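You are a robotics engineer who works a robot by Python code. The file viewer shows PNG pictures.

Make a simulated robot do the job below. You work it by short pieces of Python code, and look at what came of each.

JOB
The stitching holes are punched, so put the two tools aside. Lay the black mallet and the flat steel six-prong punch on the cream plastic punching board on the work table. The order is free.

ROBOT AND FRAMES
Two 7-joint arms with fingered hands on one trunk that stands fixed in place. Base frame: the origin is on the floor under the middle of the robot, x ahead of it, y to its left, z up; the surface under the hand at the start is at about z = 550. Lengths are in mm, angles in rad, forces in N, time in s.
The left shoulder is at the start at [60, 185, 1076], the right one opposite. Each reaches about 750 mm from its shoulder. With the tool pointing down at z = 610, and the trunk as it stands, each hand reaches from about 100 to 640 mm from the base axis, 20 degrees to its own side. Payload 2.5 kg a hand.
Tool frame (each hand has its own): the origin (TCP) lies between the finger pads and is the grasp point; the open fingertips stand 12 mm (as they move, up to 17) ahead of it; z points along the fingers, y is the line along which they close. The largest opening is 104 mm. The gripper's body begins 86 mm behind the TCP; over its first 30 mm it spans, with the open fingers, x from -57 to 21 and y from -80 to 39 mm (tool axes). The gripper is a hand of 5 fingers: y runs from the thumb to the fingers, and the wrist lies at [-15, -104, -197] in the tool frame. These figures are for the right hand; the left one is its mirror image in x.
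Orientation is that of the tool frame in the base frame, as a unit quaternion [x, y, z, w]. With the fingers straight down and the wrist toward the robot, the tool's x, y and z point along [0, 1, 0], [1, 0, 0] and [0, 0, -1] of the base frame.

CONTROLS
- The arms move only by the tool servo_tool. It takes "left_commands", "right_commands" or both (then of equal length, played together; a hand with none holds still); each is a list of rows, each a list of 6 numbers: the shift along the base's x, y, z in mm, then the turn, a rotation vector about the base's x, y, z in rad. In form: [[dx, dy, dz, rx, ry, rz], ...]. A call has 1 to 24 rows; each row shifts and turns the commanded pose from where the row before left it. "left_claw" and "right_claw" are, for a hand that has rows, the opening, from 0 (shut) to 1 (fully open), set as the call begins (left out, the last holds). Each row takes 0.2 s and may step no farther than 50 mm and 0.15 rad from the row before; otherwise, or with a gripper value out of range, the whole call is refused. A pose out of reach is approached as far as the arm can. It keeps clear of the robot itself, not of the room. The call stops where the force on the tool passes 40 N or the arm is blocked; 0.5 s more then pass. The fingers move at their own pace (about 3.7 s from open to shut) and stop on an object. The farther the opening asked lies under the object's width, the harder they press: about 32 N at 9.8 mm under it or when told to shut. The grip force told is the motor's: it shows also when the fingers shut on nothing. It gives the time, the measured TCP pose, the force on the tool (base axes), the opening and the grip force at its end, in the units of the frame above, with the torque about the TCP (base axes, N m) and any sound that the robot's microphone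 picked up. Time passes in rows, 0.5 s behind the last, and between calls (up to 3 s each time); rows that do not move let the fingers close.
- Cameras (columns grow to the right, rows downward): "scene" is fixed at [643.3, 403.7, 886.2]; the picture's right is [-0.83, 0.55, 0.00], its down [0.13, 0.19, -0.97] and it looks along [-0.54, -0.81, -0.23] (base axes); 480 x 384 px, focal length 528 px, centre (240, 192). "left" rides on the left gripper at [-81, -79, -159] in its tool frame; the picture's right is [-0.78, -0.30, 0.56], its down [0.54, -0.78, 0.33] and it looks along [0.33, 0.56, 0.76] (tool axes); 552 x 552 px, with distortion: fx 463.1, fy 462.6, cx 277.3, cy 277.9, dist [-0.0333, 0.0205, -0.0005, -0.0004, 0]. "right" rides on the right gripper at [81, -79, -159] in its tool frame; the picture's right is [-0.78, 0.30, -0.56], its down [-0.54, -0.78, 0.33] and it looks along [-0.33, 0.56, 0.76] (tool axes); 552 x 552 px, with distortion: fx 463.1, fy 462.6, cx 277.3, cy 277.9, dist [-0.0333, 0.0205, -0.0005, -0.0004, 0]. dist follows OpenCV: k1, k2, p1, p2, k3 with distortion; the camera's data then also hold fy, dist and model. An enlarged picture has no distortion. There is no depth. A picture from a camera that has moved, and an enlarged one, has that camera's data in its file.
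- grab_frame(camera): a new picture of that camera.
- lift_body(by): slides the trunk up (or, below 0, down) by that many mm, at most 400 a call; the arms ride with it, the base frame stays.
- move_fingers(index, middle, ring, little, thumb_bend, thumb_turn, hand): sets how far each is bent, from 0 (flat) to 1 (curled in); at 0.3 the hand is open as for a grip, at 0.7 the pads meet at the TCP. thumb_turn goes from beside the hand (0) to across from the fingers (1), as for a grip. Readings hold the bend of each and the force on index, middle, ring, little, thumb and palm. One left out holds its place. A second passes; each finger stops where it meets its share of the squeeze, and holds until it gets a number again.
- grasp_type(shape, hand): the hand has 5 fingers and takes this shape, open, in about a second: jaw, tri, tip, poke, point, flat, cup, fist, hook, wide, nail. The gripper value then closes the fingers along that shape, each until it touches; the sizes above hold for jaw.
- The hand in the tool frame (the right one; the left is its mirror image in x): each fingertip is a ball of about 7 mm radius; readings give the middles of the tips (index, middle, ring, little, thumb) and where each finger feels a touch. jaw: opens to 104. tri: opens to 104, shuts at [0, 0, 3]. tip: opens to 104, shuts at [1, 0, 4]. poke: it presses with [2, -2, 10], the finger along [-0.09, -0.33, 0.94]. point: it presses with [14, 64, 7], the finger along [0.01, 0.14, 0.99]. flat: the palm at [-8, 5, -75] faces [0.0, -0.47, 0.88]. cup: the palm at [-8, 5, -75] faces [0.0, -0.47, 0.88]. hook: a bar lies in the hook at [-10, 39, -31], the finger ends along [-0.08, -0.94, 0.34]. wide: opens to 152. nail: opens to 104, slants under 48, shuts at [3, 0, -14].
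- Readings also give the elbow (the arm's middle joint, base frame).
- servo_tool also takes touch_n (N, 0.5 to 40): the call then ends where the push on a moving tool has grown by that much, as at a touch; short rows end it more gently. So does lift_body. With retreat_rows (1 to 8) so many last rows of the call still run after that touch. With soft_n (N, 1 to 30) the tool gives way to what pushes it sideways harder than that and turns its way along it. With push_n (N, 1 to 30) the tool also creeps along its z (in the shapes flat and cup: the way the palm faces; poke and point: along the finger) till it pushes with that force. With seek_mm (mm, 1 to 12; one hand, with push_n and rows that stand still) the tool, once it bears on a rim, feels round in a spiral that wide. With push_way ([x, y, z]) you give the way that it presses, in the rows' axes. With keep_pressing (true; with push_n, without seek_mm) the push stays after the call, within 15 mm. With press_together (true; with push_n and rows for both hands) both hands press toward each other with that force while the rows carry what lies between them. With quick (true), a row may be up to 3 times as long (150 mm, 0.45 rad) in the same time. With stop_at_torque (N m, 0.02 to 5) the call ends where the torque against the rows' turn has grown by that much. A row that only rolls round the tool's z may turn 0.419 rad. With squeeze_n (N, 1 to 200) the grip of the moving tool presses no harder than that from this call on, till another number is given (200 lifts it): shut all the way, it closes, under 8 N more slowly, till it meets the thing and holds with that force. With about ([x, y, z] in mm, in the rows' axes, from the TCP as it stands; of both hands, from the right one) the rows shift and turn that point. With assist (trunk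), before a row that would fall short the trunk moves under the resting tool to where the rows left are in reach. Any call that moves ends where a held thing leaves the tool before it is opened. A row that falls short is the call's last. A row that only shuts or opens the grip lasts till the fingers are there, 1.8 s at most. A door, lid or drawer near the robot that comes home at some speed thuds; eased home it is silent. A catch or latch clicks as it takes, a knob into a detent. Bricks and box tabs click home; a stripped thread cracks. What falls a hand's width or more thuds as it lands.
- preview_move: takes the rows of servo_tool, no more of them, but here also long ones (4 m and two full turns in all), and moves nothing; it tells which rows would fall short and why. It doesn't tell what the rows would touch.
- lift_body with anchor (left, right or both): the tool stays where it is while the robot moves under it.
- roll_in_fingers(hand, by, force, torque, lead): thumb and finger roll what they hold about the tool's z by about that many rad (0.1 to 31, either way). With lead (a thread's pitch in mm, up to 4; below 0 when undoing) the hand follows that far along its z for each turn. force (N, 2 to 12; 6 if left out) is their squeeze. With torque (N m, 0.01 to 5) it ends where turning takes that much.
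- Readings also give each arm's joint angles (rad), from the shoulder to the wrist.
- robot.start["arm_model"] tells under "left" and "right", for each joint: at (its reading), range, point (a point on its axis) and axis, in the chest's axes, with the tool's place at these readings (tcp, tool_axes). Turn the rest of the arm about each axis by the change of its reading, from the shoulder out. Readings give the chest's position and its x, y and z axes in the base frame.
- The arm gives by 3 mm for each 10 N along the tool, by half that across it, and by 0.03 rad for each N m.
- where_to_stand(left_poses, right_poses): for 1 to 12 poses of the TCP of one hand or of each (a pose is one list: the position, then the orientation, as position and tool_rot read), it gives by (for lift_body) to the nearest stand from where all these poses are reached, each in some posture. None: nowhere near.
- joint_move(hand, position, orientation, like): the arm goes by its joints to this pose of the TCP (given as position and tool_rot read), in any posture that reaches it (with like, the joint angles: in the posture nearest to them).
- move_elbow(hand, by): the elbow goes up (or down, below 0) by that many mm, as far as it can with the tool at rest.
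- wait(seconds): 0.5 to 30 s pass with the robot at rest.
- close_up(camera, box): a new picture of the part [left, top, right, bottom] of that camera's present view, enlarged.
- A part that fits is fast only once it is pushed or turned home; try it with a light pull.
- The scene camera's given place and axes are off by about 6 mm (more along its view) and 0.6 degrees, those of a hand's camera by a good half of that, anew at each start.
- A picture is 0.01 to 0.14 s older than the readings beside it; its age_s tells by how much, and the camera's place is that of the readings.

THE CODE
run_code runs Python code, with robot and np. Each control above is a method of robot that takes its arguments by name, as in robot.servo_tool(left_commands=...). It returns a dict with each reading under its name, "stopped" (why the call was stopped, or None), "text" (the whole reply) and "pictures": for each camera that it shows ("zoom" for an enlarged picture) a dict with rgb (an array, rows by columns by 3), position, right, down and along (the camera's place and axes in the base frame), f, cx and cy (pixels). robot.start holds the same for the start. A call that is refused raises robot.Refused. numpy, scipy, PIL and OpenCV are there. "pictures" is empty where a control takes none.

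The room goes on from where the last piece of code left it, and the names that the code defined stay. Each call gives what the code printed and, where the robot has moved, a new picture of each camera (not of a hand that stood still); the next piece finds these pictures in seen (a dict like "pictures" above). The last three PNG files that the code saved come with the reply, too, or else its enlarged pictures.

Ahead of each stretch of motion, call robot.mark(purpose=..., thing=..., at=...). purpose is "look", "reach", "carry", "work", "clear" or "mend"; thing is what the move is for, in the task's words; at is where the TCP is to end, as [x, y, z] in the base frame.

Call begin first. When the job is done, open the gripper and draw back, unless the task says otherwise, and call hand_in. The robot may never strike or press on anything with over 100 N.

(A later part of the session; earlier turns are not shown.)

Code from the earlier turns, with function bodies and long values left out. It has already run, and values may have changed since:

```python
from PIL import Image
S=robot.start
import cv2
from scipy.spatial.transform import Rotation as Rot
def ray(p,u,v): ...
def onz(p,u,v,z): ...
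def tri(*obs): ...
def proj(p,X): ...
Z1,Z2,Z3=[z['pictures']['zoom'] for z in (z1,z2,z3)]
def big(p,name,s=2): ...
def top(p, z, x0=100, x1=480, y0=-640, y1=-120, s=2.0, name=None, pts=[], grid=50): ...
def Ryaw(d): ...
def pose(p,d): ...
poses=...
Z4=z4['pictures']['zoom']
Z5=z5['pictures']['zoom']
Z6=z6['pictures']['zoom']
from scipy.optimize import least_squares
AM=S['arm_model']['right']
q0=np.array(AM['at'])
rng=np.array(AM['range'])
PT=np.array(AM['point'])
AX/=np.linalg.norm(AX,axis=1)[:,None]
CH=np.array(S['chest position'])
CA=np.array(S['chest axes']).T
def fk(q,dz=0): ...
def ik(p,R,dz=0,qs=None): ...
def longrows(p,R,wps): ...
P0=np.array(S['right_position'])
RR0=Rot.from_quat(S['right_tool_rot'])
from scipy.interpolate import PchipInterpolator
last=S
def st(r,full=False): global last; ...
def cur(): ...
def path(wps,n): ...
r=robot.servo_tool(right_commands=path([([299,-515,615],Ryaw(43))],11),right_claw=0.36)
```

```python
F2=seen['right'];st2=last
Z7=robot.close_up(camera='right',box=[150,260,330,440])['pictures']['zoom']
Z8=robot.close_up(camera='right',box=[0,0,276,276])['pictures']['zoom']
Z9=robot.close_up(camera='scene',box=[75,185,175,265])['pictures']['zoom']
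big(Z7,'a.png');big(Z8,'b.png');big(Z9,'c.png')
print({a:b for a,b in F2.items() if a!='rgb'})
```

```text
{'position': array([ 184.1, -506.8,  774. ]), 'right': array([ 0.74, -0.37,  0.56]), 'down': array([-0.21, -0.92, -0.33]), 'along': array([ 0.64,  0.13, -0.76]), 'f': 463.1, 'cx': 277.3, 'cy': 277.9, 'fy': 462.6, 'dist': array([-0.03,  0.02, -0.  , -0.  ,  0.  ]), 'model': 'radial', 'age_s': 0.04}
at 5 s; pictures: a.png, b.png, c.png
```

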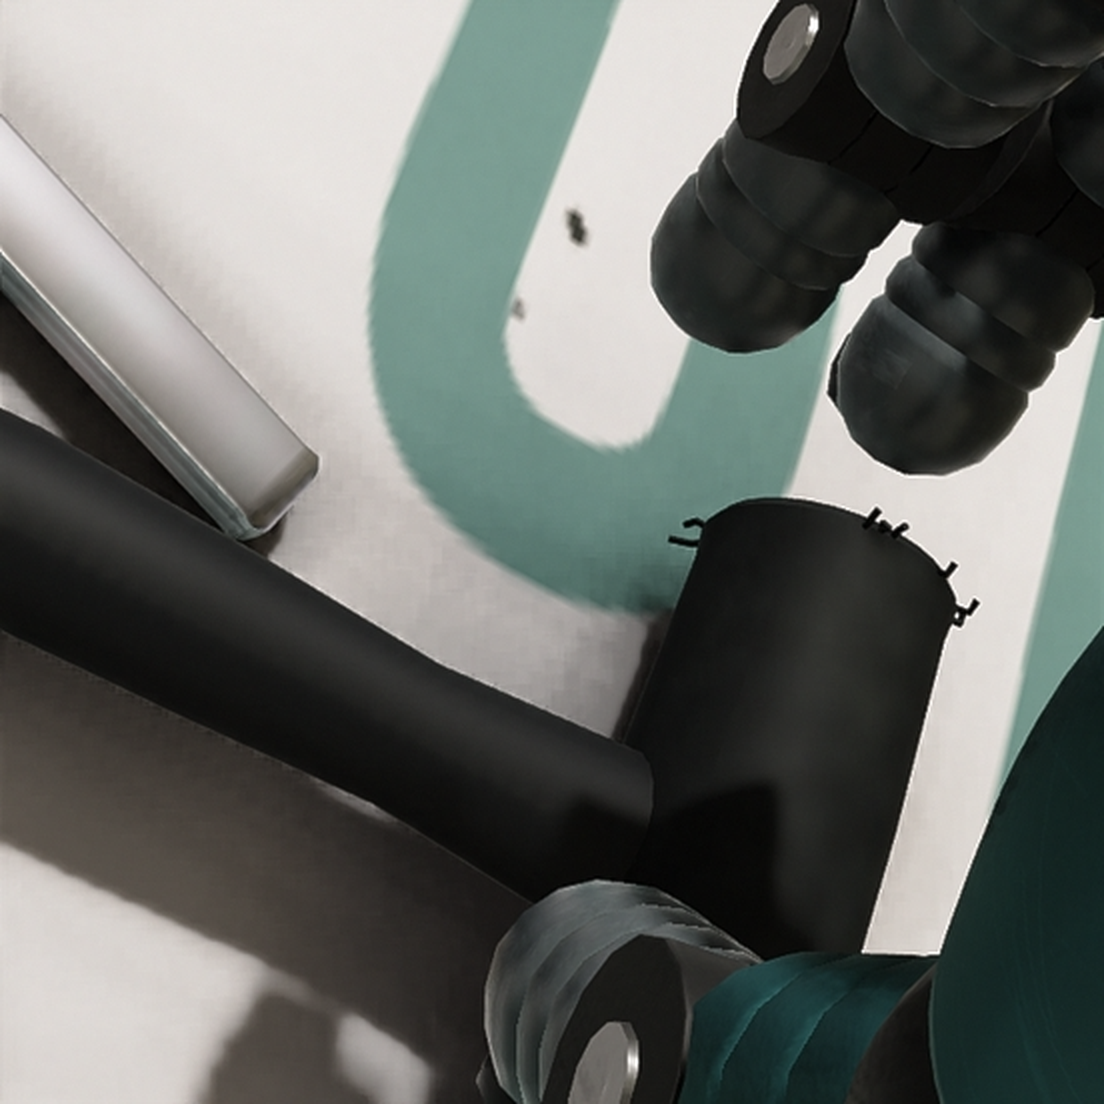

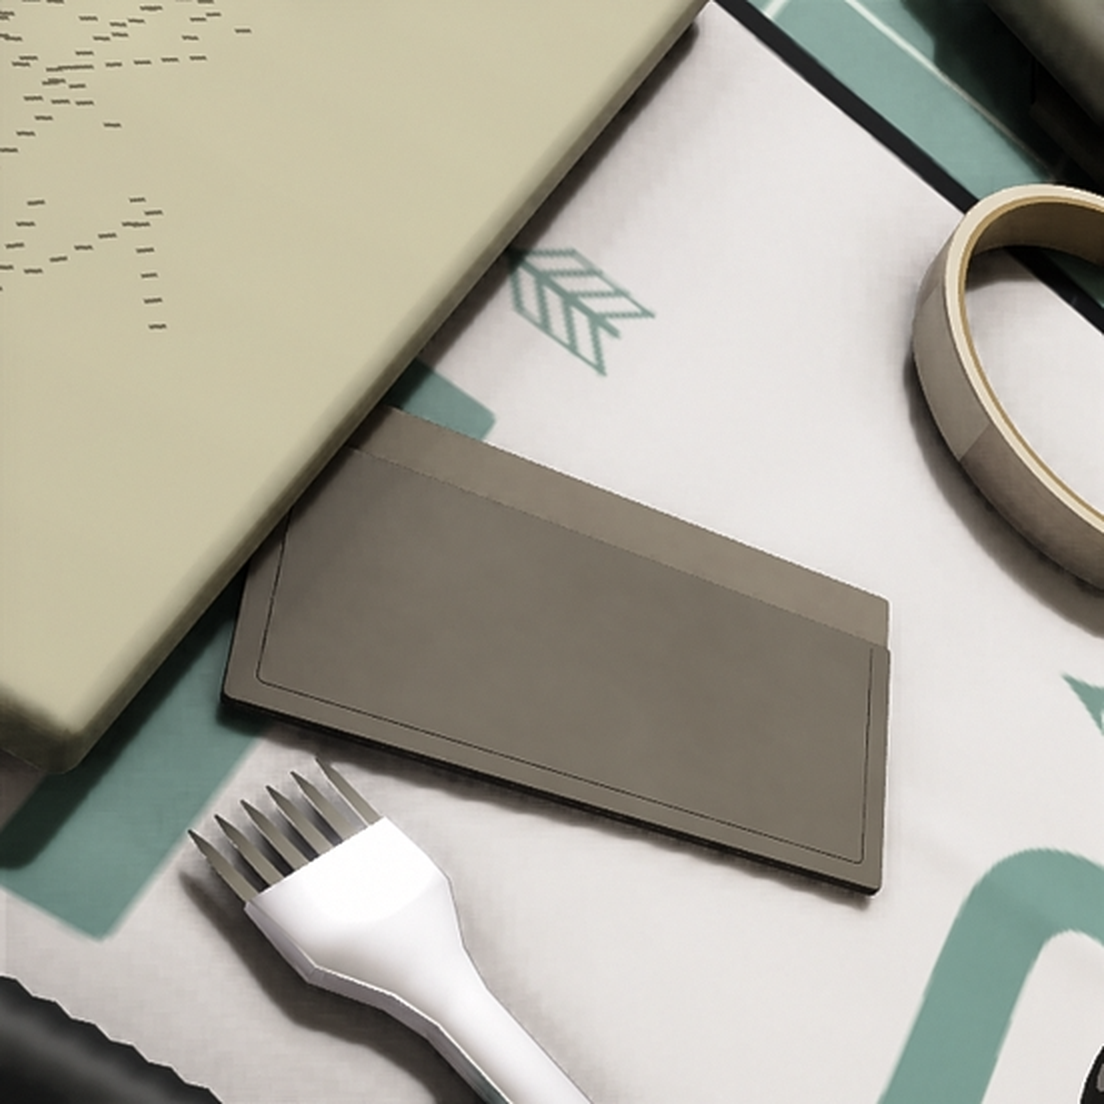

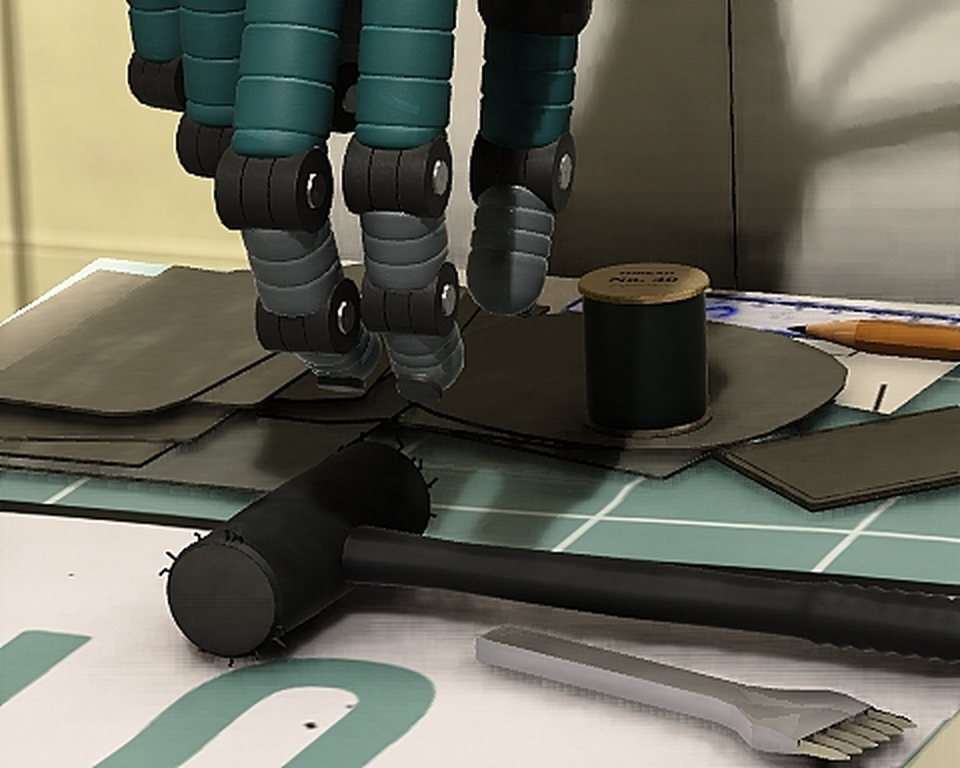

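```python
def corr(p,c):
    M=np.array([p['right'],p['down'],p['along']],float).T
    M2=M@Rot.from_rotvec(c[3:]).as_matrix()
    q=dict(p);q['position']=np.array(p['position'],float)+M@c[:3];q['right'],q['down'],q['along']=M2.T
    return q
def isscene(p): return abs(p['position'][0]-643.3)<1
OBS={
'speck':[(Z4,273,52),(Z7,576,227),(Z5,207,433),(Z9,310,725)],
'speck2':[(Z4,284,171),(Z7,517,309),(Z5,249,411)],
'lA':[(Z2,357,60),(Z8,889,600),(Z5,272,640)],
'lB':[(Z2,511,265),(Z8,881,890),(Z5,301,500)],
'lBi':[(Z2,489,263),(Z8,862,862),(Z5,321,508)],
'lC':[(Z2,101,558),(Z8,222,694)],
'lCi':[(Z2,107,531),(Z8,258,681)],
'print':[(Z2,179,734),(Z8,102,941)],
'arrow':[(Z2,62,97),(Z8,605,376),(Z5,596,706)],
'arrow2':[(Z2,45,10),(Z8,654,315),(Z5,546,754)],
'pe1':[(Z4,249,480),(Z7,319,455),(Z5,391,336)],
'pe2':[(Z4,249,580),(Z7,256,530),(Z5,424,320)],
'pr1':[(Z8,316,757),(Z5,807,468)],
'pr6':[(Z8,188,830),(Z5,879,432),(Z2,166,648)],
'pb1':[(Z2,244,531),(Z8,385,817),(Z5,751,449)],
'pb6':[(Z2,231,652),(Z8,246,903),(Z5,829,412)],
'burr':[(Z4,706,181),(Z7,886,526),(Z5,121,223)],
'mark1':[(Z8,157,326),(Z6,359,260)],
'bc':[(Z2,88,692),(Z8,76,730),(Z6,348,178)],
}
def tipw(s,i): return np.array(s['right_position'])+Rot.from_quat(s['right_tool_rot']).apply(s['right_fingertips'][i])
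KN=[(tipw(st2,0),Z7,745,258),(tipw(st2,1),Z7,930,378),(tipw(st2,4),Z9,508,278),(tipw(st2,0),Z9,430,364)]
def solve():
    names=list(OBS)
    X0=np.array([tri(*[(p,u/2,v/2) for p,u,v in OBS[n]])[0] for n in names])
    def res(x):
        ch,cs=x[:6],x[6:12];X=x[12:].reshape(-1,3)
        out=[ch[:3]/2.2,ch[3:]/0.004,cs[:3]/np.array([4,4,7]),cs[3:]/0.007]
        def one(P,p,u,v,sg):
            o,d=ray(corr(p,cs if isscene(p) else ch),u/2,v/2);w=P-o
            return (w-d*(w@d))/sg
        for n,P in zip(names,X):
            for p,u,v in OBS[n]: out.append(one(P,p,u,v,0.6))
        for P,p,u,v in KN: out.append(one(P,p,u,v,0.8))
        return np.concatenate(out)
    r=least_squares(res,np.r_[np.zeros(12),X0.ravel()],x_scale='jac',loss='soft_l1')
    print('hand',r.x[:3],np.degrees(r.x[3:6]),'scene',r.x[6:9],np.degrees(r.x[9:12]),'rms',np.sqrt(np.mean(r.fun**2)),'max',abs(r.fun).max())
    print('known',r.fun[-3*len(KN):].reshape(-1,3)*0.8)
    X=dict(zip(names,r.x[12:].reshape(-1,3)))
    for n,a in zip(names,X0): print(n,X[n],a)
    return r.x[:6],r.x[6:12],X
ch,cs,XP=solve()
def C(p): return corr(p,cs if isscene(p) else ch)
print([proj(p,P)*2 for P,p,u,v in KN])
```

```text
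hand [1.82 1.64 3.13] [-0.08 -0.62  0.15] scene [-0.19 -1.61  9.38] [ 0.14  0.02 -0.98] rms 0.4028591218800559 max 2.716129311255518
known [[ 0.24  0.8   0.28]
 [-0.41  0.07 -0.34]
 [ 0.8  -0.21 -0.34]
 [ 0.7  -0.34  0.27]]
speck [ 341.07 -475.27  549.44] [ 344.69 -475.82  548.74]
speck2 [ 331.39 -481.27  549.53] [ 334.53 -481.77  548.84]
lA [ 365.23 -378.96  551.89] [ 368.69 -378.24  551.46]
lB [ 341.93 -428.25  553.19] [ 345.15 -428.03  552.59]
lBi [ 340.3  -423.71  553.22] [ 343.49 -423.44  552.59]
lC [ 259.08 -389.1   553.3 ] [ 259.21 -389.39  557.5 ]
lCi [ 263.73 -387.49  553.19] [ 263.84 -387.78  557.38]
print [ 238.19 -417.75  548.92] [ 238.39 -417.97  553.48]
arrow [ 331.14 -336.5   549.22] [ 334.26 -335.42  548.19]
arrow2 [ 344.34 -324.34  549.1 ] [ 347.6  -323.17  548.18]
pe1 [ 303.15 -489.08  555.65] [ 305.89 -489.67  554.62]
pe2 [ 295.3  -493.29  555.77] [ 297.93 -493.94  554.63]
pr1 [ 267.19 -398.89  553.76] [ 270.16 -396.46  551.87]
pr6 [ 249.87 -407.29  553.99] [ 251.96 -406.85  552.2 ]
pb1 [ 272.8  -408.56  554.95] [ 275.18 -408.1   553.44]
pb6 [ 253.53 -417.87  554.78] [ 255.65 -417.54  553.03]
burr [ 341.77 -512.41  575.81] [ 344.8  -513.17  575.63]
mark1 [ 262.14 -344.55  565.13] [ 265.06 -341.22  563.26]
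bc [ 238.09 -398.67  564.87] [ 239.95 -398.07  563.07]
[array([[740.15, 269.81]]), array([[913.97, 401.65]]), array([[518.14, 275.46]]), array([[442.74, 358.2 ]])]
at 5 s; pictures: none, as the robot has not moved
```

```python
def linedist(p,u,v,a,d):
    o,r=ray(C(p),u/2,v/2);n=np.cross(r,d);n/=np.linalg.norm(n);return abs((o-a)@n)
# head silhouettes
HS=[(Z4,580,300),(Z4,610,430),(Z4,700,720),(Z4,738,850),(Z4,815,230),(Z4,880,435),(Z4,960,720),(Z7,683,585),(Z7,640,700),(Z7,935,680),(Z7,878,890),(Z5,160,174),(Z5,215,142),(Z5,200,316)]
def fit(obs,a0,ang0,r0,slope=False):
    def res(x):
        d=np.array([np.cos(x[2]),np.sin(x[2]),x[4] if slope else 0]);n=np.array([-np.sin(ang0),np.cos(ang0),0])
        a=np.array(a0)+n*x[0]+[0,0,x[1]]
        return [linedist(p,u,v,a,d)-x[3] for p,u,v in obs]+[x[4]*0.01]
    r=least_squares(res,[0,0,ang0,r0,0]);x=r.x
    n=np.array([-np.sin(ang0),np.cos(ang0),0])
    print('pt',np.array(a0)+n*x[0]+[0,0,x[1]],'ang',np.degrees(x[2]),'r',x[3],'slope',x[4],'res',r.fun)
    return np.array(a0)+n*x[0]+[0,0,x[1]],np.array([np.cos(x[2]),np.sin(x[2]),x[4]])
ha,hd=fit(HS,[320,-539,563],np.radians(43),13)
# handle: pairs of opposite silhouette points
HP=[(Z2,(850,562),(874,631)),(Z2,(690,626),(714,687)),(Z2,(410,741),(436,804)),(Z2,(160,829),(194,914)),(Z2,(0,888),(36,982)),(Z7,(600,733),(520,895)),(Z7,(300,580),(228,735)),(Z7,(80,452),(2,632)),(Z5,(300,214),(294,277)),(Z5,(600,249),(594,315)),(Z3,(860,337),(855,391))]
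def resh(x):
    d=np.array([np.cos(x[2]),np.sin(x[2]),x[3]]);a=np.array([297,-514,562])+x[0]*np.array([.734,.679,0])+[0,0,x[1]]
    out=[]
    for p,A,Bq in HP:
        o,r1=ray(C(p),A[0]/2,A[1]/2);o,r2=ray(C(p),Bq[0]/2,Bq[1]/2);n=np.cross(r1+r2,d);n/=np.linalg.norm(n);out.append((o-a)@n)
    return out
r=least_squares(resh,[0,0,np.radians(133),0]);x=r.x
md=np.array([np.cos(x[2]),np.sin(x[2]),x[3]]);ma=np.array([297,-514,562])+x[0]*np.array([.734,.679,0])+[0,0,x[1]]
print('handle',ma,np.degrees(x[2]),x[3],r.fun)
print('dia',[round(linedist(p,*A,ma,md)+linedist(p,*Bq,ma,md),1) for p,A,Bq in HP])
t=np.linalg.solve(np.array([md[:2],-hd[:2]]).T,(ha-ma)[:2]);HC=ma+md*t[0];mn=np.array([md[1],-md[0],0])
print('head centre',HC)
def mc(P): return np.array([(P-HC)[:2]@md[:2],(P-HC)@mn,P[2]])
for n in ('pe1','pe2','burr'):print(n,mc(XP[n]))
for i in (0,1,4):print(i,mc(tipw(st2,i)))
o,rr=ray(C(Z3),913/2,368/2);t=np.linalg.lstsq(np.array([md,-rr]).T,o-HC,rcond=None)[0];print('len',t,HC+md*t[0])
BC=[onz(C(Z6),u/2,v/2,564.5) for u,v in [(348,177),(877,232),(706,577),(44,496)]]
print(BC,[np.linalg.norm(BC[i]-BC[i-1]) for i in range(4)])
print(onz(C(Z6),47/2,541/2,549.3),onz(C(Z6),703/2,623/2,549.3))
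print([onz(C(Z8),u/2,v/2,564) for u,v in [(705,5),(500,258),(250,555),(100,730)]])
```

```text
pt [ 318.41 -537.3   564.05] ang 43.22477711203726 r 12.03153161588284 slope 0.0 res [-0.24  0.42 -0.18 -0.23 -0.44 -0.07 -0.51 -0.18 -0.02  0.16  0.55  0.31
  0.    0.43  0.  ]
handle [ 298.06 -513.02  562.55] 133.26445812913738 -0.0264088525533993 [-0.23  0.6  -0.07 -0.03  0.06  0.08 -0.07 -0.31 -0.   -0.14  0.  ]
dia [np.float64(15.4), np.float64(13.1), np.float64(12.5), np.float64(15.7), np.float64(16.6), np.float64(14.5), np.float64(13.2), np.float64(14.7), np.float64(11.1), np.float64(11.5), np.float64(12.3)]
head centre [ 319.74 -536.05  563.38]
pe1 [ 45.57  20.11 555.65]
pe2 [ 47.89  11.51 555.77]
burr [  2.11  32.24 575.81]
0 [ 39.86  25.66 611.71]
1 [ 22.46  24.49 611.37]
4 [ 30.58 -28.34 612.86]
len [182.89 970.38] [ 194.4  -402.87  558.55]
[array([ 237.09, -399.97,  564.5 ]), array([ 142.42, -297.06,  564.5 ]), array([ 281.41, -157.87,  564.5 ]), array([ 377.88, -260.28,  564.5 ])] [np.float64(198.33298391000358), np.float64(139.83142773952056), np.float64(196.70567011826566), np.float64(140.68934449741062)]
[ 373.52 -270.35  549.3 ] [ 276.07 -167.02  549.3 ]
[array([ 366.21, -274.42,  564.  ]), array([ 312.29, -328.74,  564.  ]), array([ 264.02, -376.24,  564.  ]), array([ 241.15, -398.45,  564.  ])]
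at 5 s; pictures: none, as the robot has not moved
```

```python
G=HC+30.2*md;G[2]=565.0
robot.mark(purpose='reach',thing='black mallet',at=[float(a) for a in G.round()])
r=robot.servo_tool(right_commands=path([(G,Ryaw(43.2))],8),right_claw=0.27,touch_n=4)
st(r)
for i in (0,1,4):print(i,mc(tipw(r,i)))
Za=robot.close_up(camera='right',box=[170,260,350,440])['pictures']['zoom']
Zb=robot.close_up(camera='scene',box=[80,205,170,277])['pictures']['zoom']
big(Za,'a.png');big(Zb,'b.png');st3=r
```

```text
t 8.3 stopped None
   right_position [299.6, -514.7, 565.1]
   right_tool_rot [0.398, 0.917, 0.0, 0.001]
   right_contact_force [0.9, -0.3, -0.6]
   right_wrist_torque [-0.01, -0.02, 0.0]
   right_finger_gap 27.9
   right_grip_force 0.1
   right_shape tri
   right_bend [0.6, 0.59, 0.95, 0.96, 0.6, 1.0]
   right_finger forces [0.0, 0.1, 0.0, 0.0, 0.1, 0.0]
   right_fingertips [[8.4, 21.3, 3.5], [-8.0, 21.3, 3.4], [-24.4, -7.2, -54.8], [-36.6, -8.4, -62.1], [-0.1, -22.2, 3.4]]
   right_joint angles [0.051, 0.901, 0.346, 0.702, 1.506, -1.379, -1.782]
   right_elbow [87.0, -400.2, 844.5]
0 [ 37.68  21.29 561.6 ]
1 [ 21.28  21.24 561.73]
4 [ 29.32 -22.23 561.68]
at 8 s; pictures: scene, right, a.png, b.png
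```

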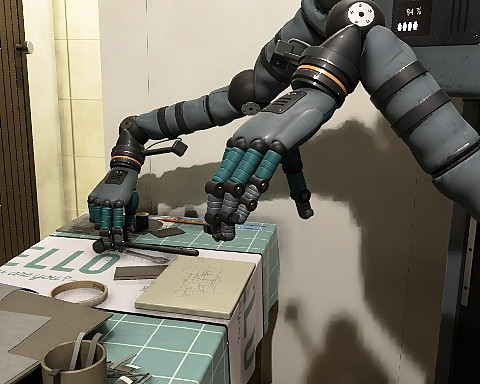

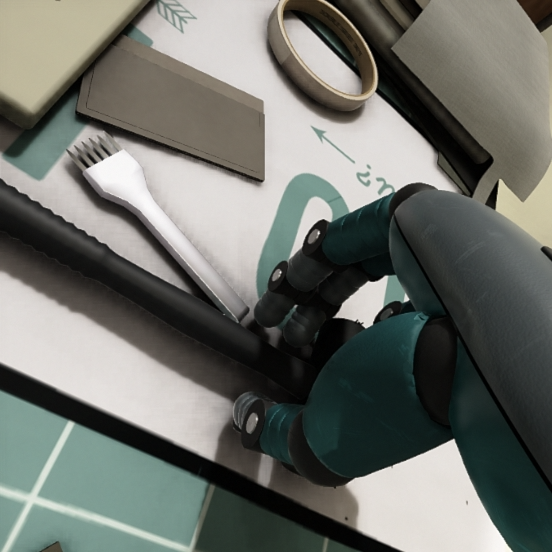

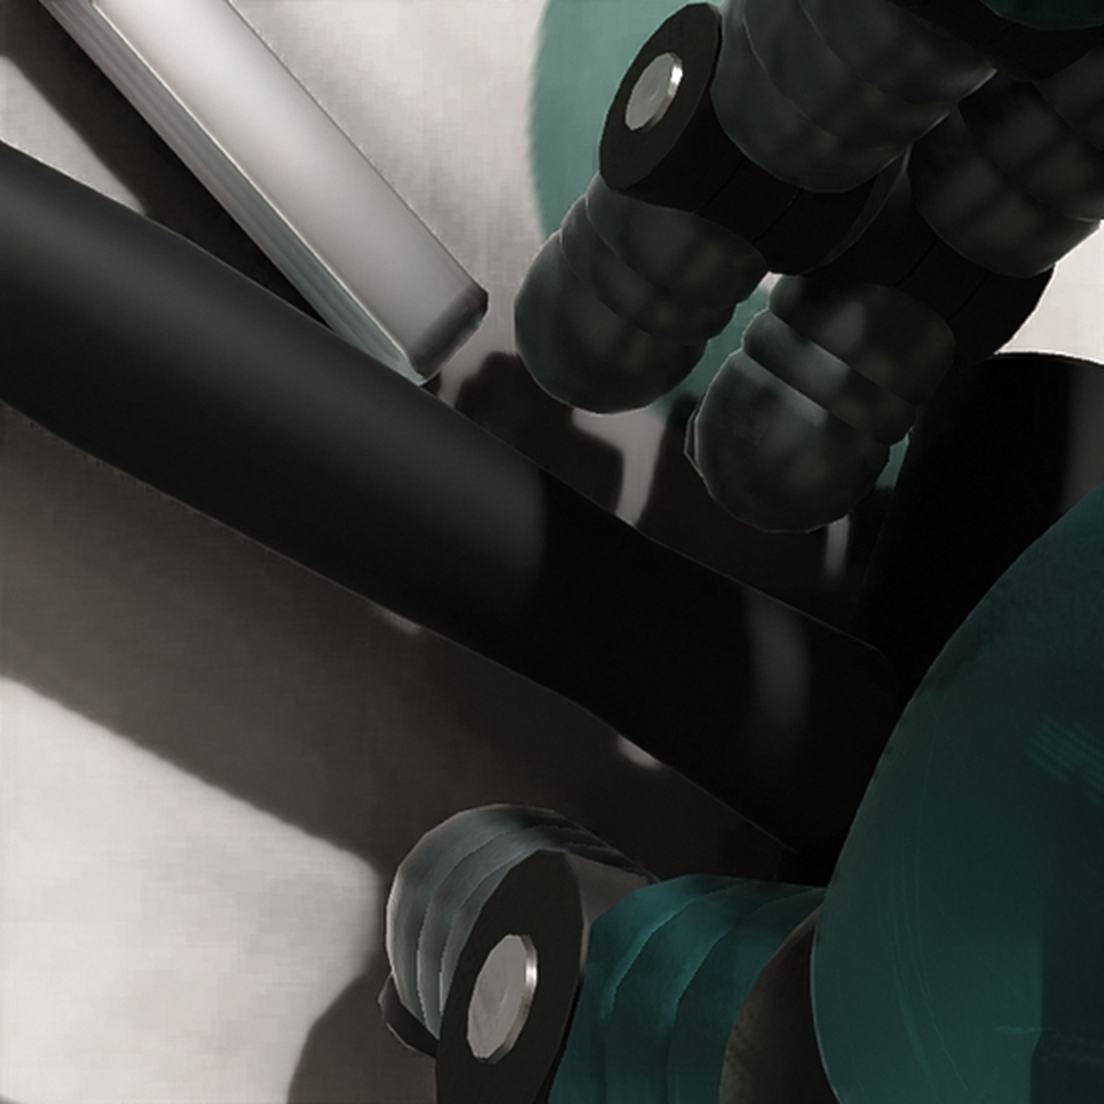

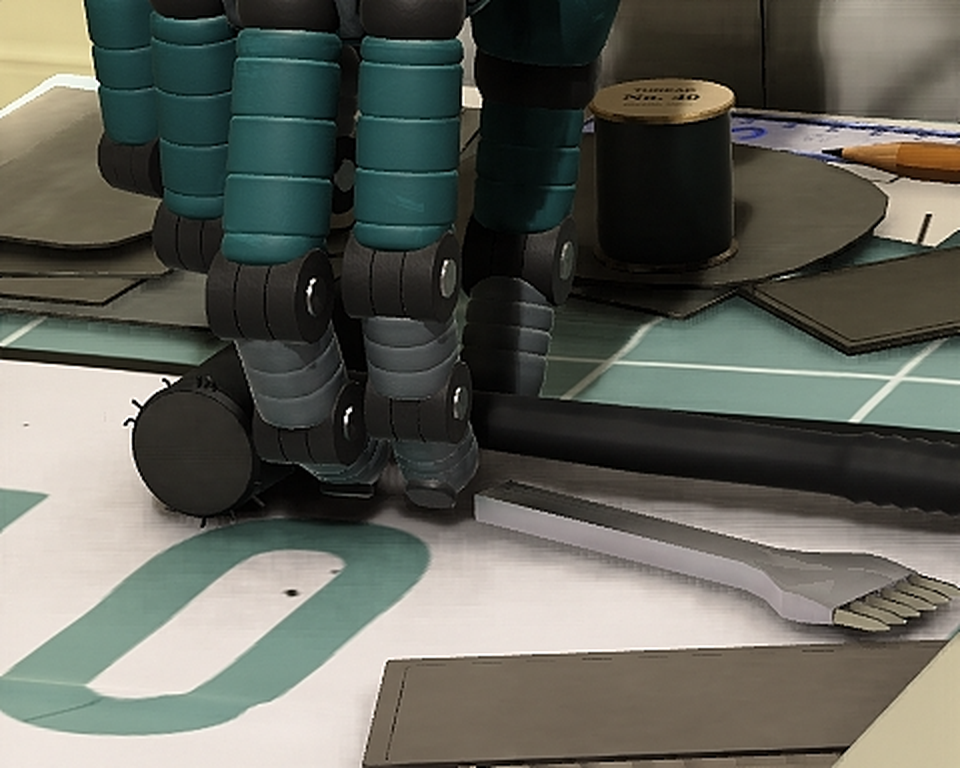

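```python
r=robot.servo_tool(right_commands=[[0,0,0,0,0,0]],right_claw=0.0,squeeze_n=22)
st(r)
for i in (0,1,4):print(i,mc(tipw(r,i)))
Zc=robot.close_up(camera='right',box=[170,260,350,440])['pictures']['zoom']
Zd=robot.close_up(camera='scene',box=[85,200,205,296])['pictures']['zoom']
big(Zc,'a.png');big(Zd,'b.png');st4=r
```

```text
t 10.0 stopped None
   right_position [299.1, -514.9, 563.7]
   right_tool_rot [0.398, 0.917, 0.0, 0.001]
   right_contact_force [-0.2, -0.2, -0.9]
   right_mean force [0.0, 0.14, 0.2]
   right_wrist_torque [-0.04, -0.02, -0.02]
   right_finger_gap 8.4
   right_grip_force 22.1
   right_shape tri
   right_bend [0.67, 0.66, 0.98, 0.99, 0.67, 1.0]
   right_finger forces [9.8, 10.1, 0.1, 0.1, 20.1, 0.1]
   right_fingertips [[8.4, 11.4, 4.6], [-8.1, 12.1, 4.4], [-25.1, -7.0, -59.1], [-36.7, -7.4, -65.3], [0.1, -12.4, 3.8]]
   right_touch [[8.4, 7.2, 3.3], [-8.2, 8.2, 2.2], None, None, [0.2, -7.0, 3.5]]
   right_joint angles [0.045, 0.902, 0.347, 0.705, 1.506, -1.379, -1.782]
   right_elbow [87.4, -402.5, 845.0]
0 [ 37.9   10.89 559.09]
1 [ 21.4   11.54 559.32]
4 [ 29.68 -12.93 559.89]
at 10 s; pictures: scene, right, a.png, b.png
```

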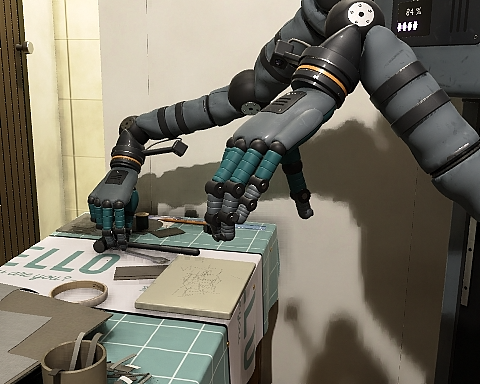

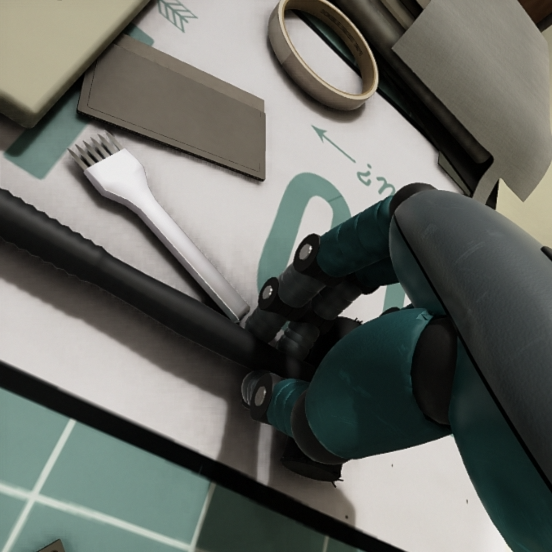

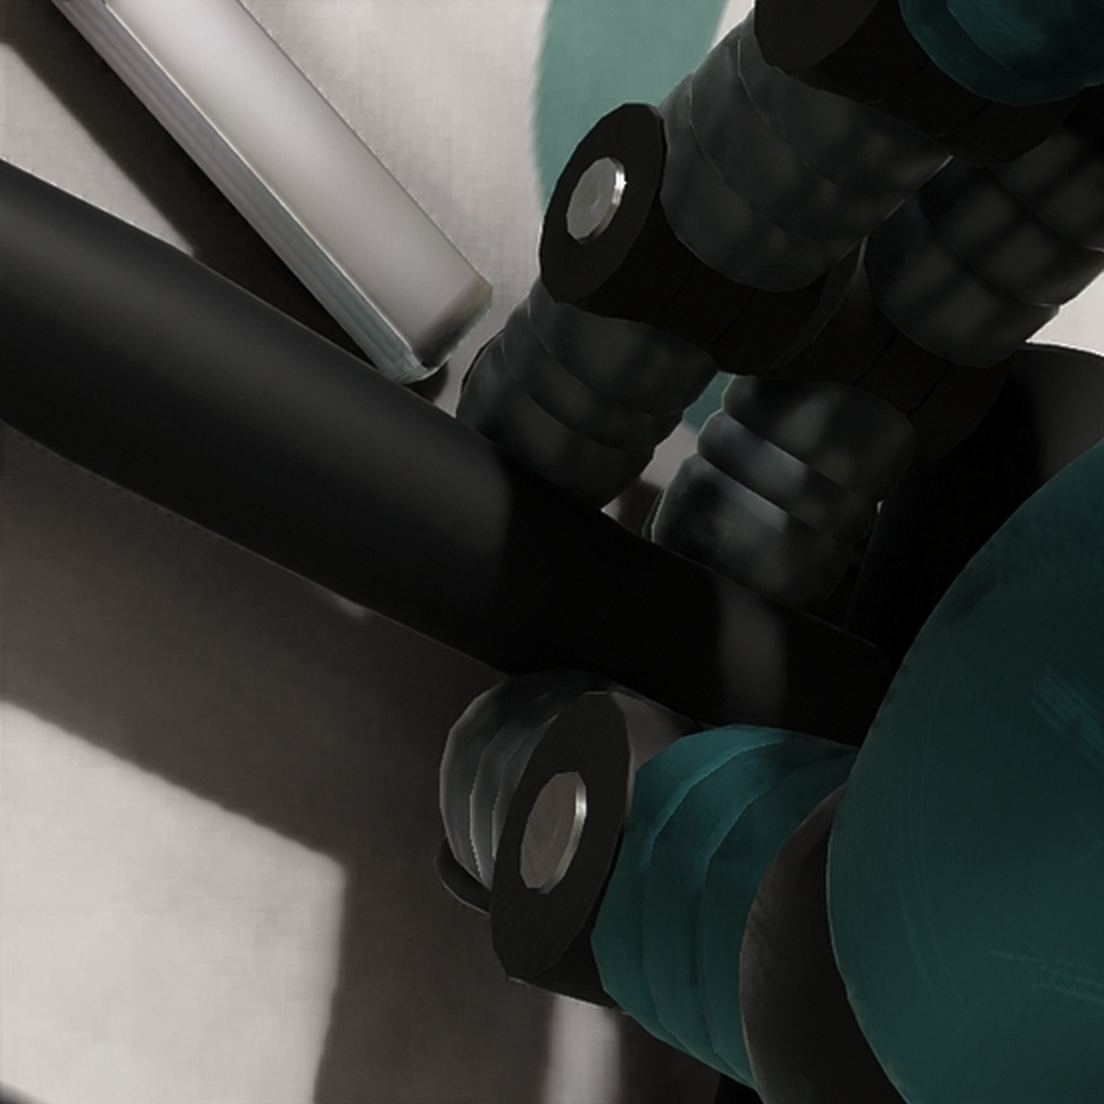

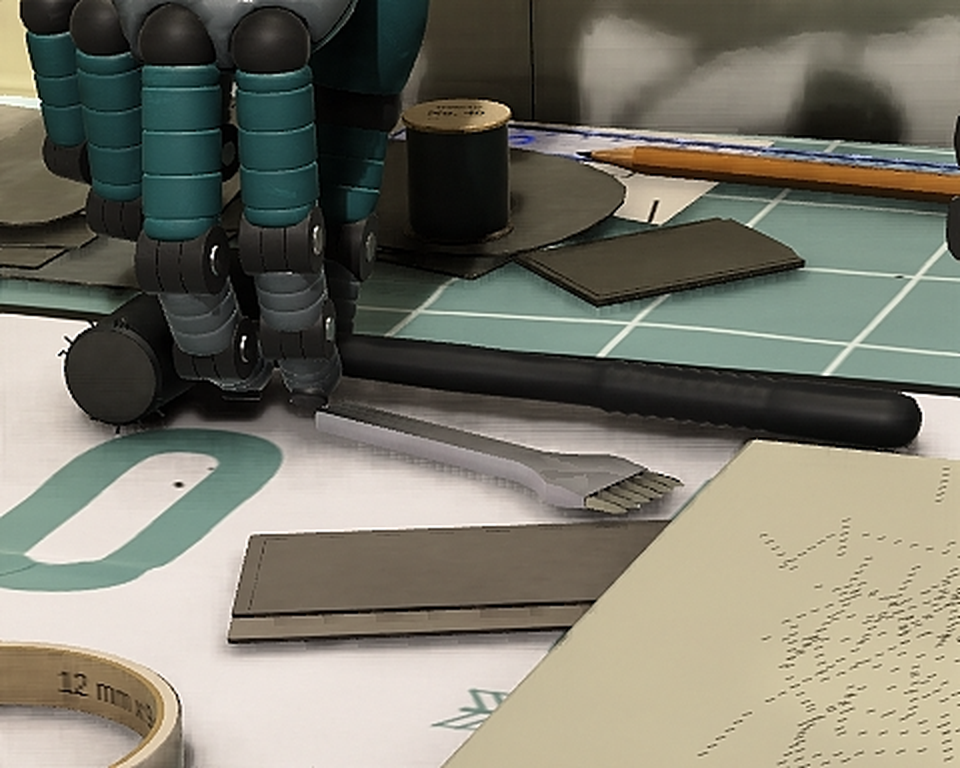

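```python
bc=np.array([258.5,-280.5,565]);ba=np.radians(44.7);bu=np.array([np.cos(ba),np.sin(ba),0]);bv=np.array([-bu[1],bu[0],0])
Hp=bc-64*bu-29*bv;dm=np.array([np.cos(np.radians(74.5)),np.sin(np.radians(74.5)),0])
T=Hp+29*dm;T[2]=579.5;print(T)
robot.mark(purpose='carry',thing='black mallet',at=[float(a) for a in T.round()])
p,R=cur()
r=robot.servo_tool(right_commands=path([(p+[0,0,22],R),(p+[-2,8,55],R)],6))
st(r);st5=r
Ze=robot.close_up(camera='scene',box=[80,180,230,300])['pictures']['zoom']
big(Ze,'a.png')
```

```text
[ 241.16 -318.19  579.5 ]
t 11.5 stopped None
   right_position [297.1, -507.8, 620.5]
   right_tool_rot [0.397, 0.918, 0.0, -0.004]
   right_contact_force [0.9, 0.8, -0.9]
   right_wrist_torque [0.02, 0.03, 0.01]
   right_finger_gap 7.4
   right_grip_force 22.0
   right_shape tri
   right_bend [0.68, 0.67, 1.0, 1.0, 0.67, 1.0]
   right_finger forces [9.1, 10.8, 0.0, 0.0, 19.7, 0.0]
   right_fingertips [[9.7, 11.7, 3.1], [-7.6, 10.3, 2.1], [-25.0, -4.8, -65.1], [-38.1, -5.4, -71.8], [0.1, -12.4, 3.8]]
   right_touch [[9.2, 7.2, 2.8], [-7.4, 7.3, 1.8], None, None, [1.4, -6.3, 4.5]]
   right_joint angles [-0.178, 0.944, 0.503, 1.038, 1.553, -1.438, -1.548]
   right_elbow [51.7, -408.4, 855.2]
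at 12 s; pictures: scene, right, a.png
```

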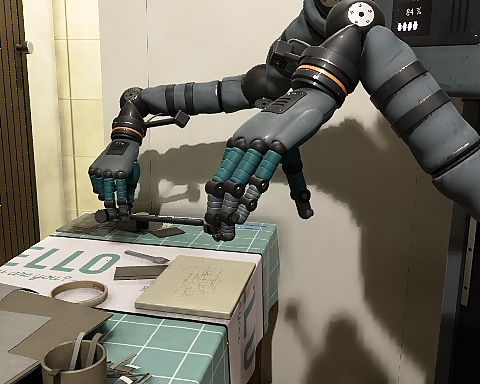

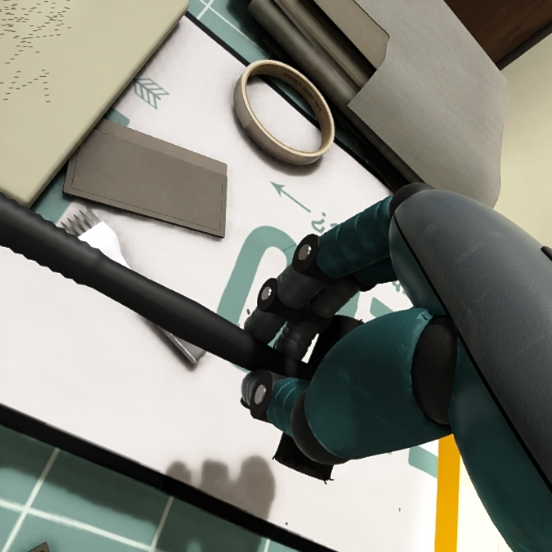

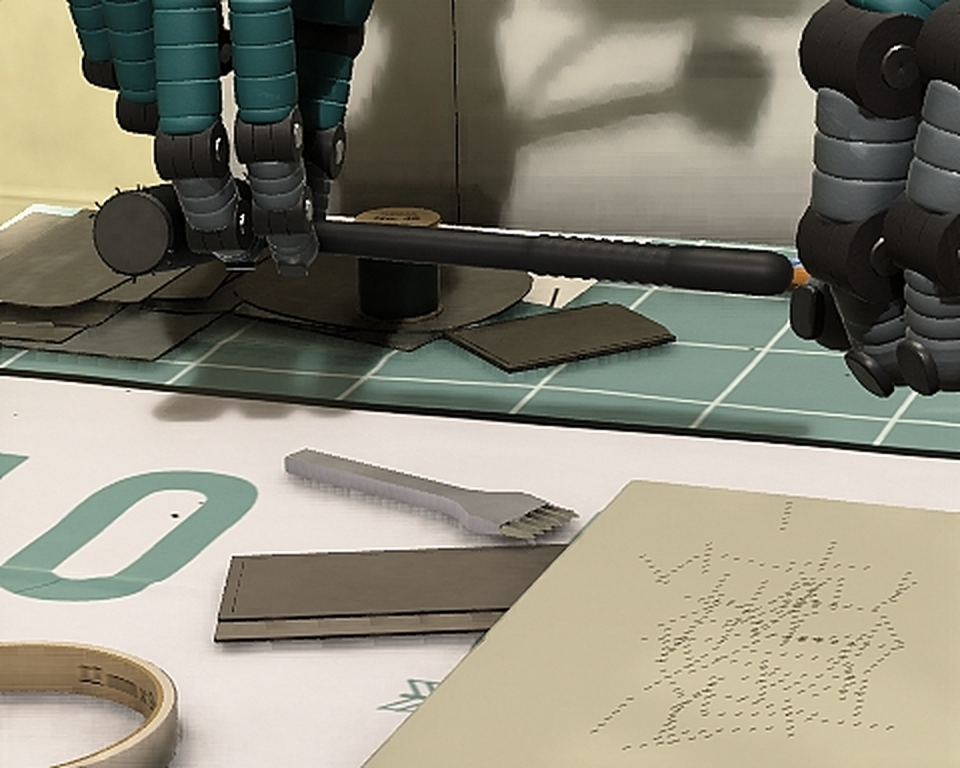

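```python
Zf=robot.close_up(camera='right',box=[190,300,390,500])['pictures']['zoom']
F5=seen['right']
def mallet_pts(H,yaw,pitch,roll):
    M=Rot.from_euler('ZYX',[yaw,pitch,roll],degrees=True)  # x along handle, -y = finger side
    th=np.linspace(0,2*np.pi,25);L=[]
    for y in (-32,32): L.append(np.stack([12.6*np.cos(th),np.full(25,y),12.6*np.sin(th)],1))
    for x,a,b in ((15,7.5,6),(50,6.6,5.6),(110,7,6),(150,8,6.2),(178,8,6.2)): L.append(np.stack([np.full(25,x),a*np.cos(th),b*np.sin(th)],1))
    L.append(np.array([[0,0,0],[183,0,0.]]))
    return [M.apply(l)+H for l in L]
def overlay(p,lines,name,s=2,gam=0.6):
    im=np.array(Image.fromarray(p['rgb']).resize((p['rgb'].shape[1]*s,p['rgb'].shape[0]*s),Image.LANCZOS))
    im=(255*(im/255.)**gam).astype(np.uint8).copy()
    for l in lines:
        cv2.polylines(im,[(proj(C(p),l)*s).round().astype(np.int32)],False,(255,0,0),1)
    Image.fromarray(im).save(name)
p,R=cur()
def resm(x):
    H=x[:3];M=Rot.from_euler('ZYX',x[3:],degrees=True);out=[]
    for P,pp,u,v in [([0,-33,0],Ze,131,233),([183,0,0],Ze,795,273)]:
        o,d=ray(C(pp),u/2,v/2);w=M.apply(P)+H-o;out+=list(w-d*(w@d))
    d=M.apply([1,0,0])
    for u,v in [(0,219),(112,279),(225,339)]:
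        o,r1=ray(C(F5),u,v);n=np.cross(r1,d);n/=np.linalg.norm(n);out.append((o-H)@n)
    o,dd=ray(C(F5),302,469);w=M.apply([0,32,0])+H-o;out+=list(w-dd*(w@dd))
    return out
r_=least_squares(resm,[317,-529,619,134,1,-15]);xm=r_.x;print(xm,r_.fun)
print('head in tool',R.inv().apply(xm[:3]-p))
L_=mallet_pts(xm[:3],*xm[3:])
overlay(Ze,L_,'a.png');overlay(Zf,L_,'b.png');overlay(F5,L_,'c.png')
```

```text
[ 317.04 -527.52  619.49  135.55    0.94   -8.16] [-0.59  0.2  -0.03  0.51 -0.31  0.04 -0.03  0.03  0.19  0.2   0.23  0.06]
head in tool [-28.04   1.02   0.8 ]
at 12 s; pictures: a.png, b.png, c.png
```

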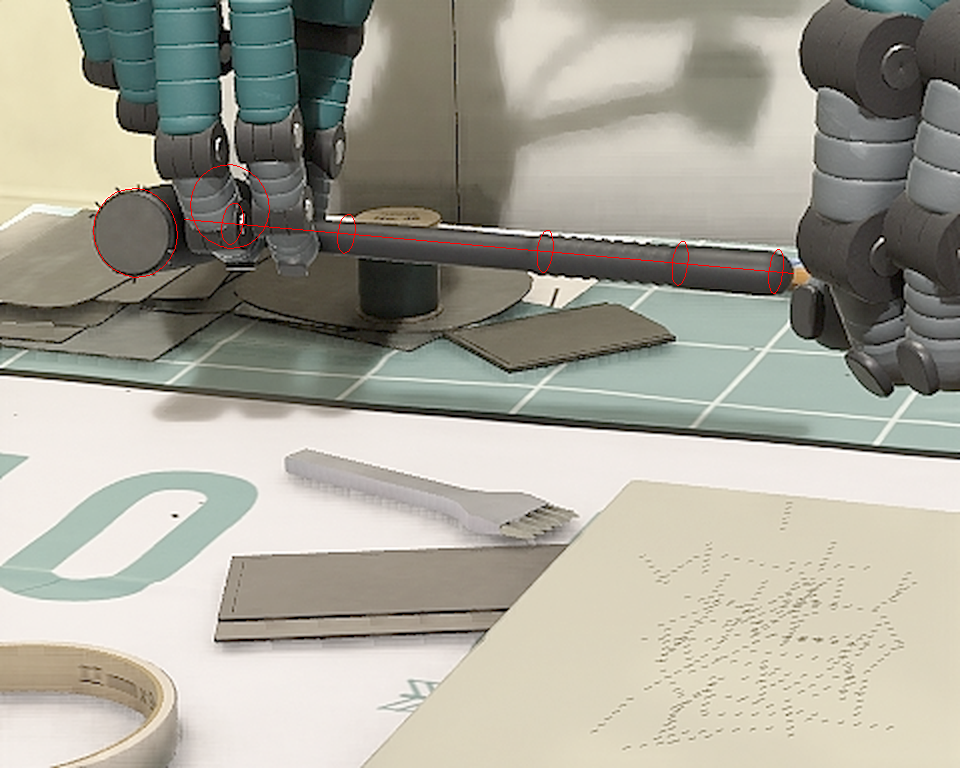

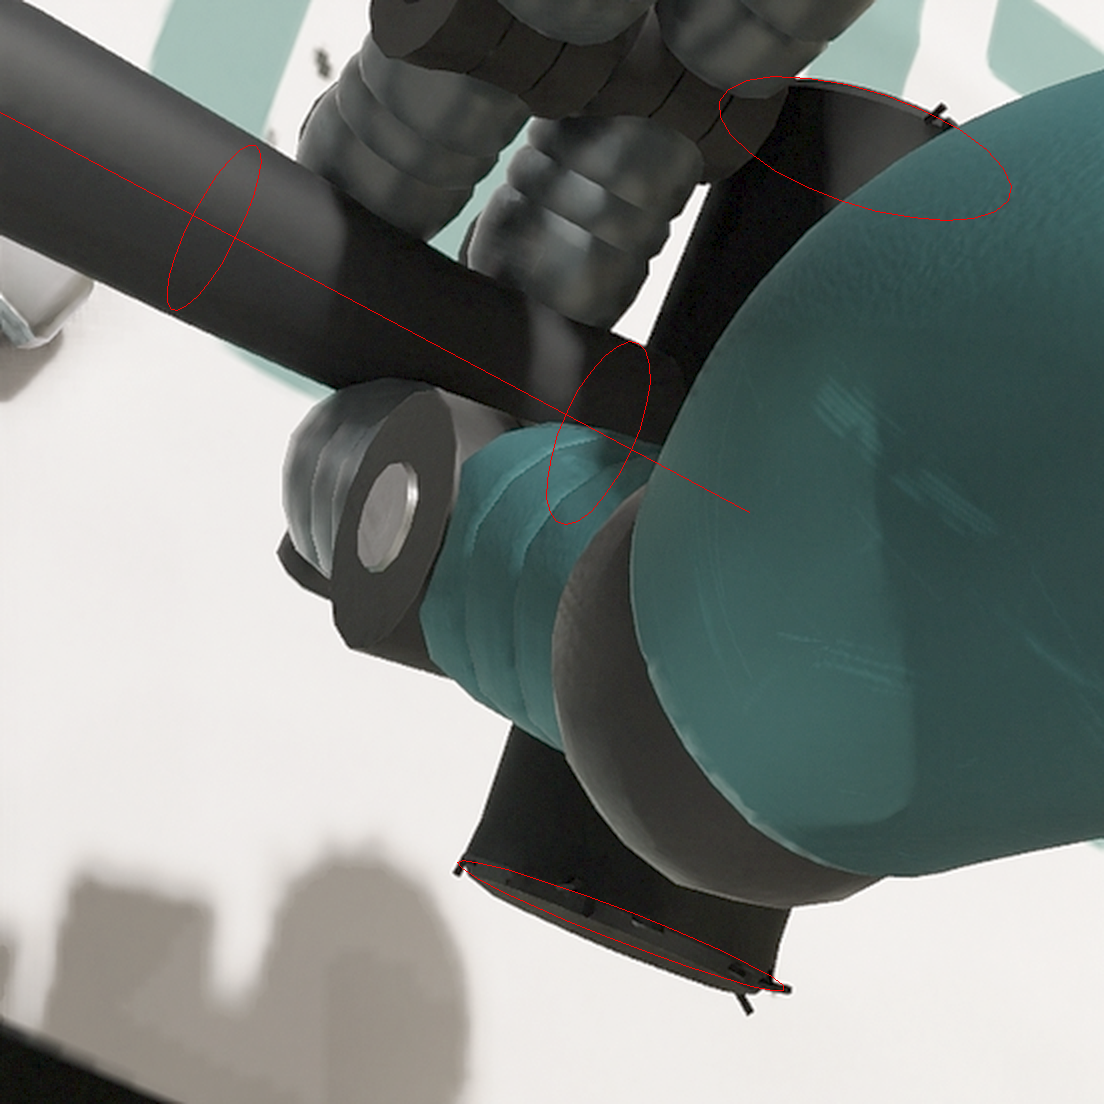

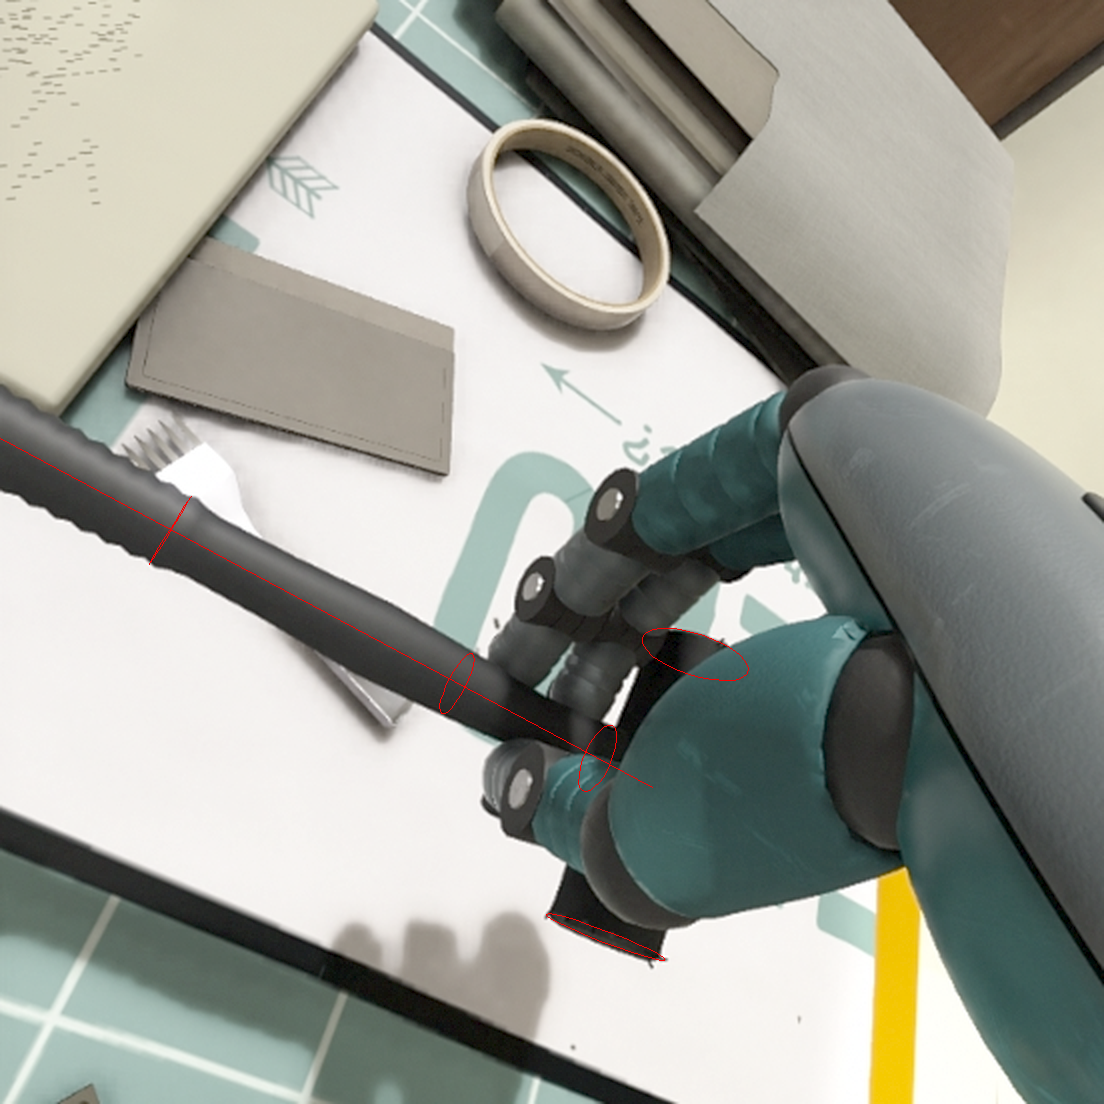

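```python
def inhand(xm):
    p,R=cur();return R.inv().apply(xm[:3]-p),R.inv()*Rot.from_euler('ZYX',xm[3:],degrees=True)
hT,mT=inhand(xm)
def toolfor(H,yaw,pitch=1.4,roll=0):
    M=Rot.from_euler('ZYX',[yaw,pitch,roll],degrees=True);R=M*mT.inv();return np.array(H)-R.apply(hT),R
Tp,TR=toolfor([Hp[0],Hp[1],579],74.5)
print(Tp,TR.as_quat())
p,R=cur()
from scipy.spatial.transform import Slerp
def mid(Ra,Rb,f): return Rot.from_rotvec((Rb*Ra.inv()).as_rotvec()*f)*Ra
m=p+(Tp-p)*0.7;m[2]=618
rows=path([(m,mid(R,TR,0.72)),(Tp+[0,0,20],TR)],13)
print(robot.preview_move(right_commands=rows)['text'])
r=robot.servo_tool(right_commands=rows)
st(r);st6=r
Zg=robot.close_up(camera='scene',box=[128,225,268,337])['pictures']['zoom']
F6=robot.grab_frame(camera='right')['pictures']['right']
p,R=cur();xm=np.r_[p+R.apply(hT),(R*mT).as_euler('ZYX',degrees=True)];print(xm)
L_=mallet_pts(xm[:3],*xm[3:])
BL=[np.array([bc+a*96.5*bu+b*70*bv for a,b in [(-1,-1),(-1,1),(1,1),(1,-1),(-1,-1)]])]
def dens(l,n=30): return np.concatenate([np.linspace(a,b,n) for a,b in zip(l[:-1],l[1:])])
overlay(Zg,L_+BL,'a.png');overlay(F6,L_+[dens(BL[0])],'b.png',gam=0.8)
```

```text
[ 241.22 -319.18  579.75] [ 0.81  0.59 -0.05 -0.06]
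every row is in reach
right fingertips at the last pose, as now bent (base frame): [[254.0, -311.0, 595.0], [249.0, -328.0, 595.0], [238.0, -342.0, 665.0], [234.0, -353.0, 671.0], [229.0, -314.0, 598.0]]
t 14.6 stopped None
   right_position [241.8, -317.2, 599.9]
   right_tool_rot [0.806, 0.588, -0.049, -0.055]
   right_contact_force [0.3, 0.4, -1.4]
   right_wrist_torque [0.02, 0.03, -0.02]
   right_finger_gap 8.1
   right_grip_force 21.9
   right_shape tri
   right_bend [0.67, 0.67, 1.0, 1.0, 0.66, 1.0]
   right_finger forces [10.1, 10.8, 0.1, 0.0, 20.7, 0.0]
   right_fingertips [[9.2, 11.7, 3.5], [-9.2, 10.8, 4.4], [-24.9, -3.8, -65.6], [-38.1, -5.4, -71.8], [0.1, -12.4, 3.8]]
   right_touch [[8.8, 7.3, 1.9], [-9.2, 6.8, 3.4], None, None, [0.0, -7.3, 4.4]]
   right_joint angles [-0.644, 0.213, 0.452, 2.297, 0.356, -1.246, 0.127]
   right_elbow [-83.5, -251.2, 785.3]
[ 234.12 -344.19  599.36   74.78    1.83    0.11]
at 15 s; pictures: scene, right, a.png, b.png
```

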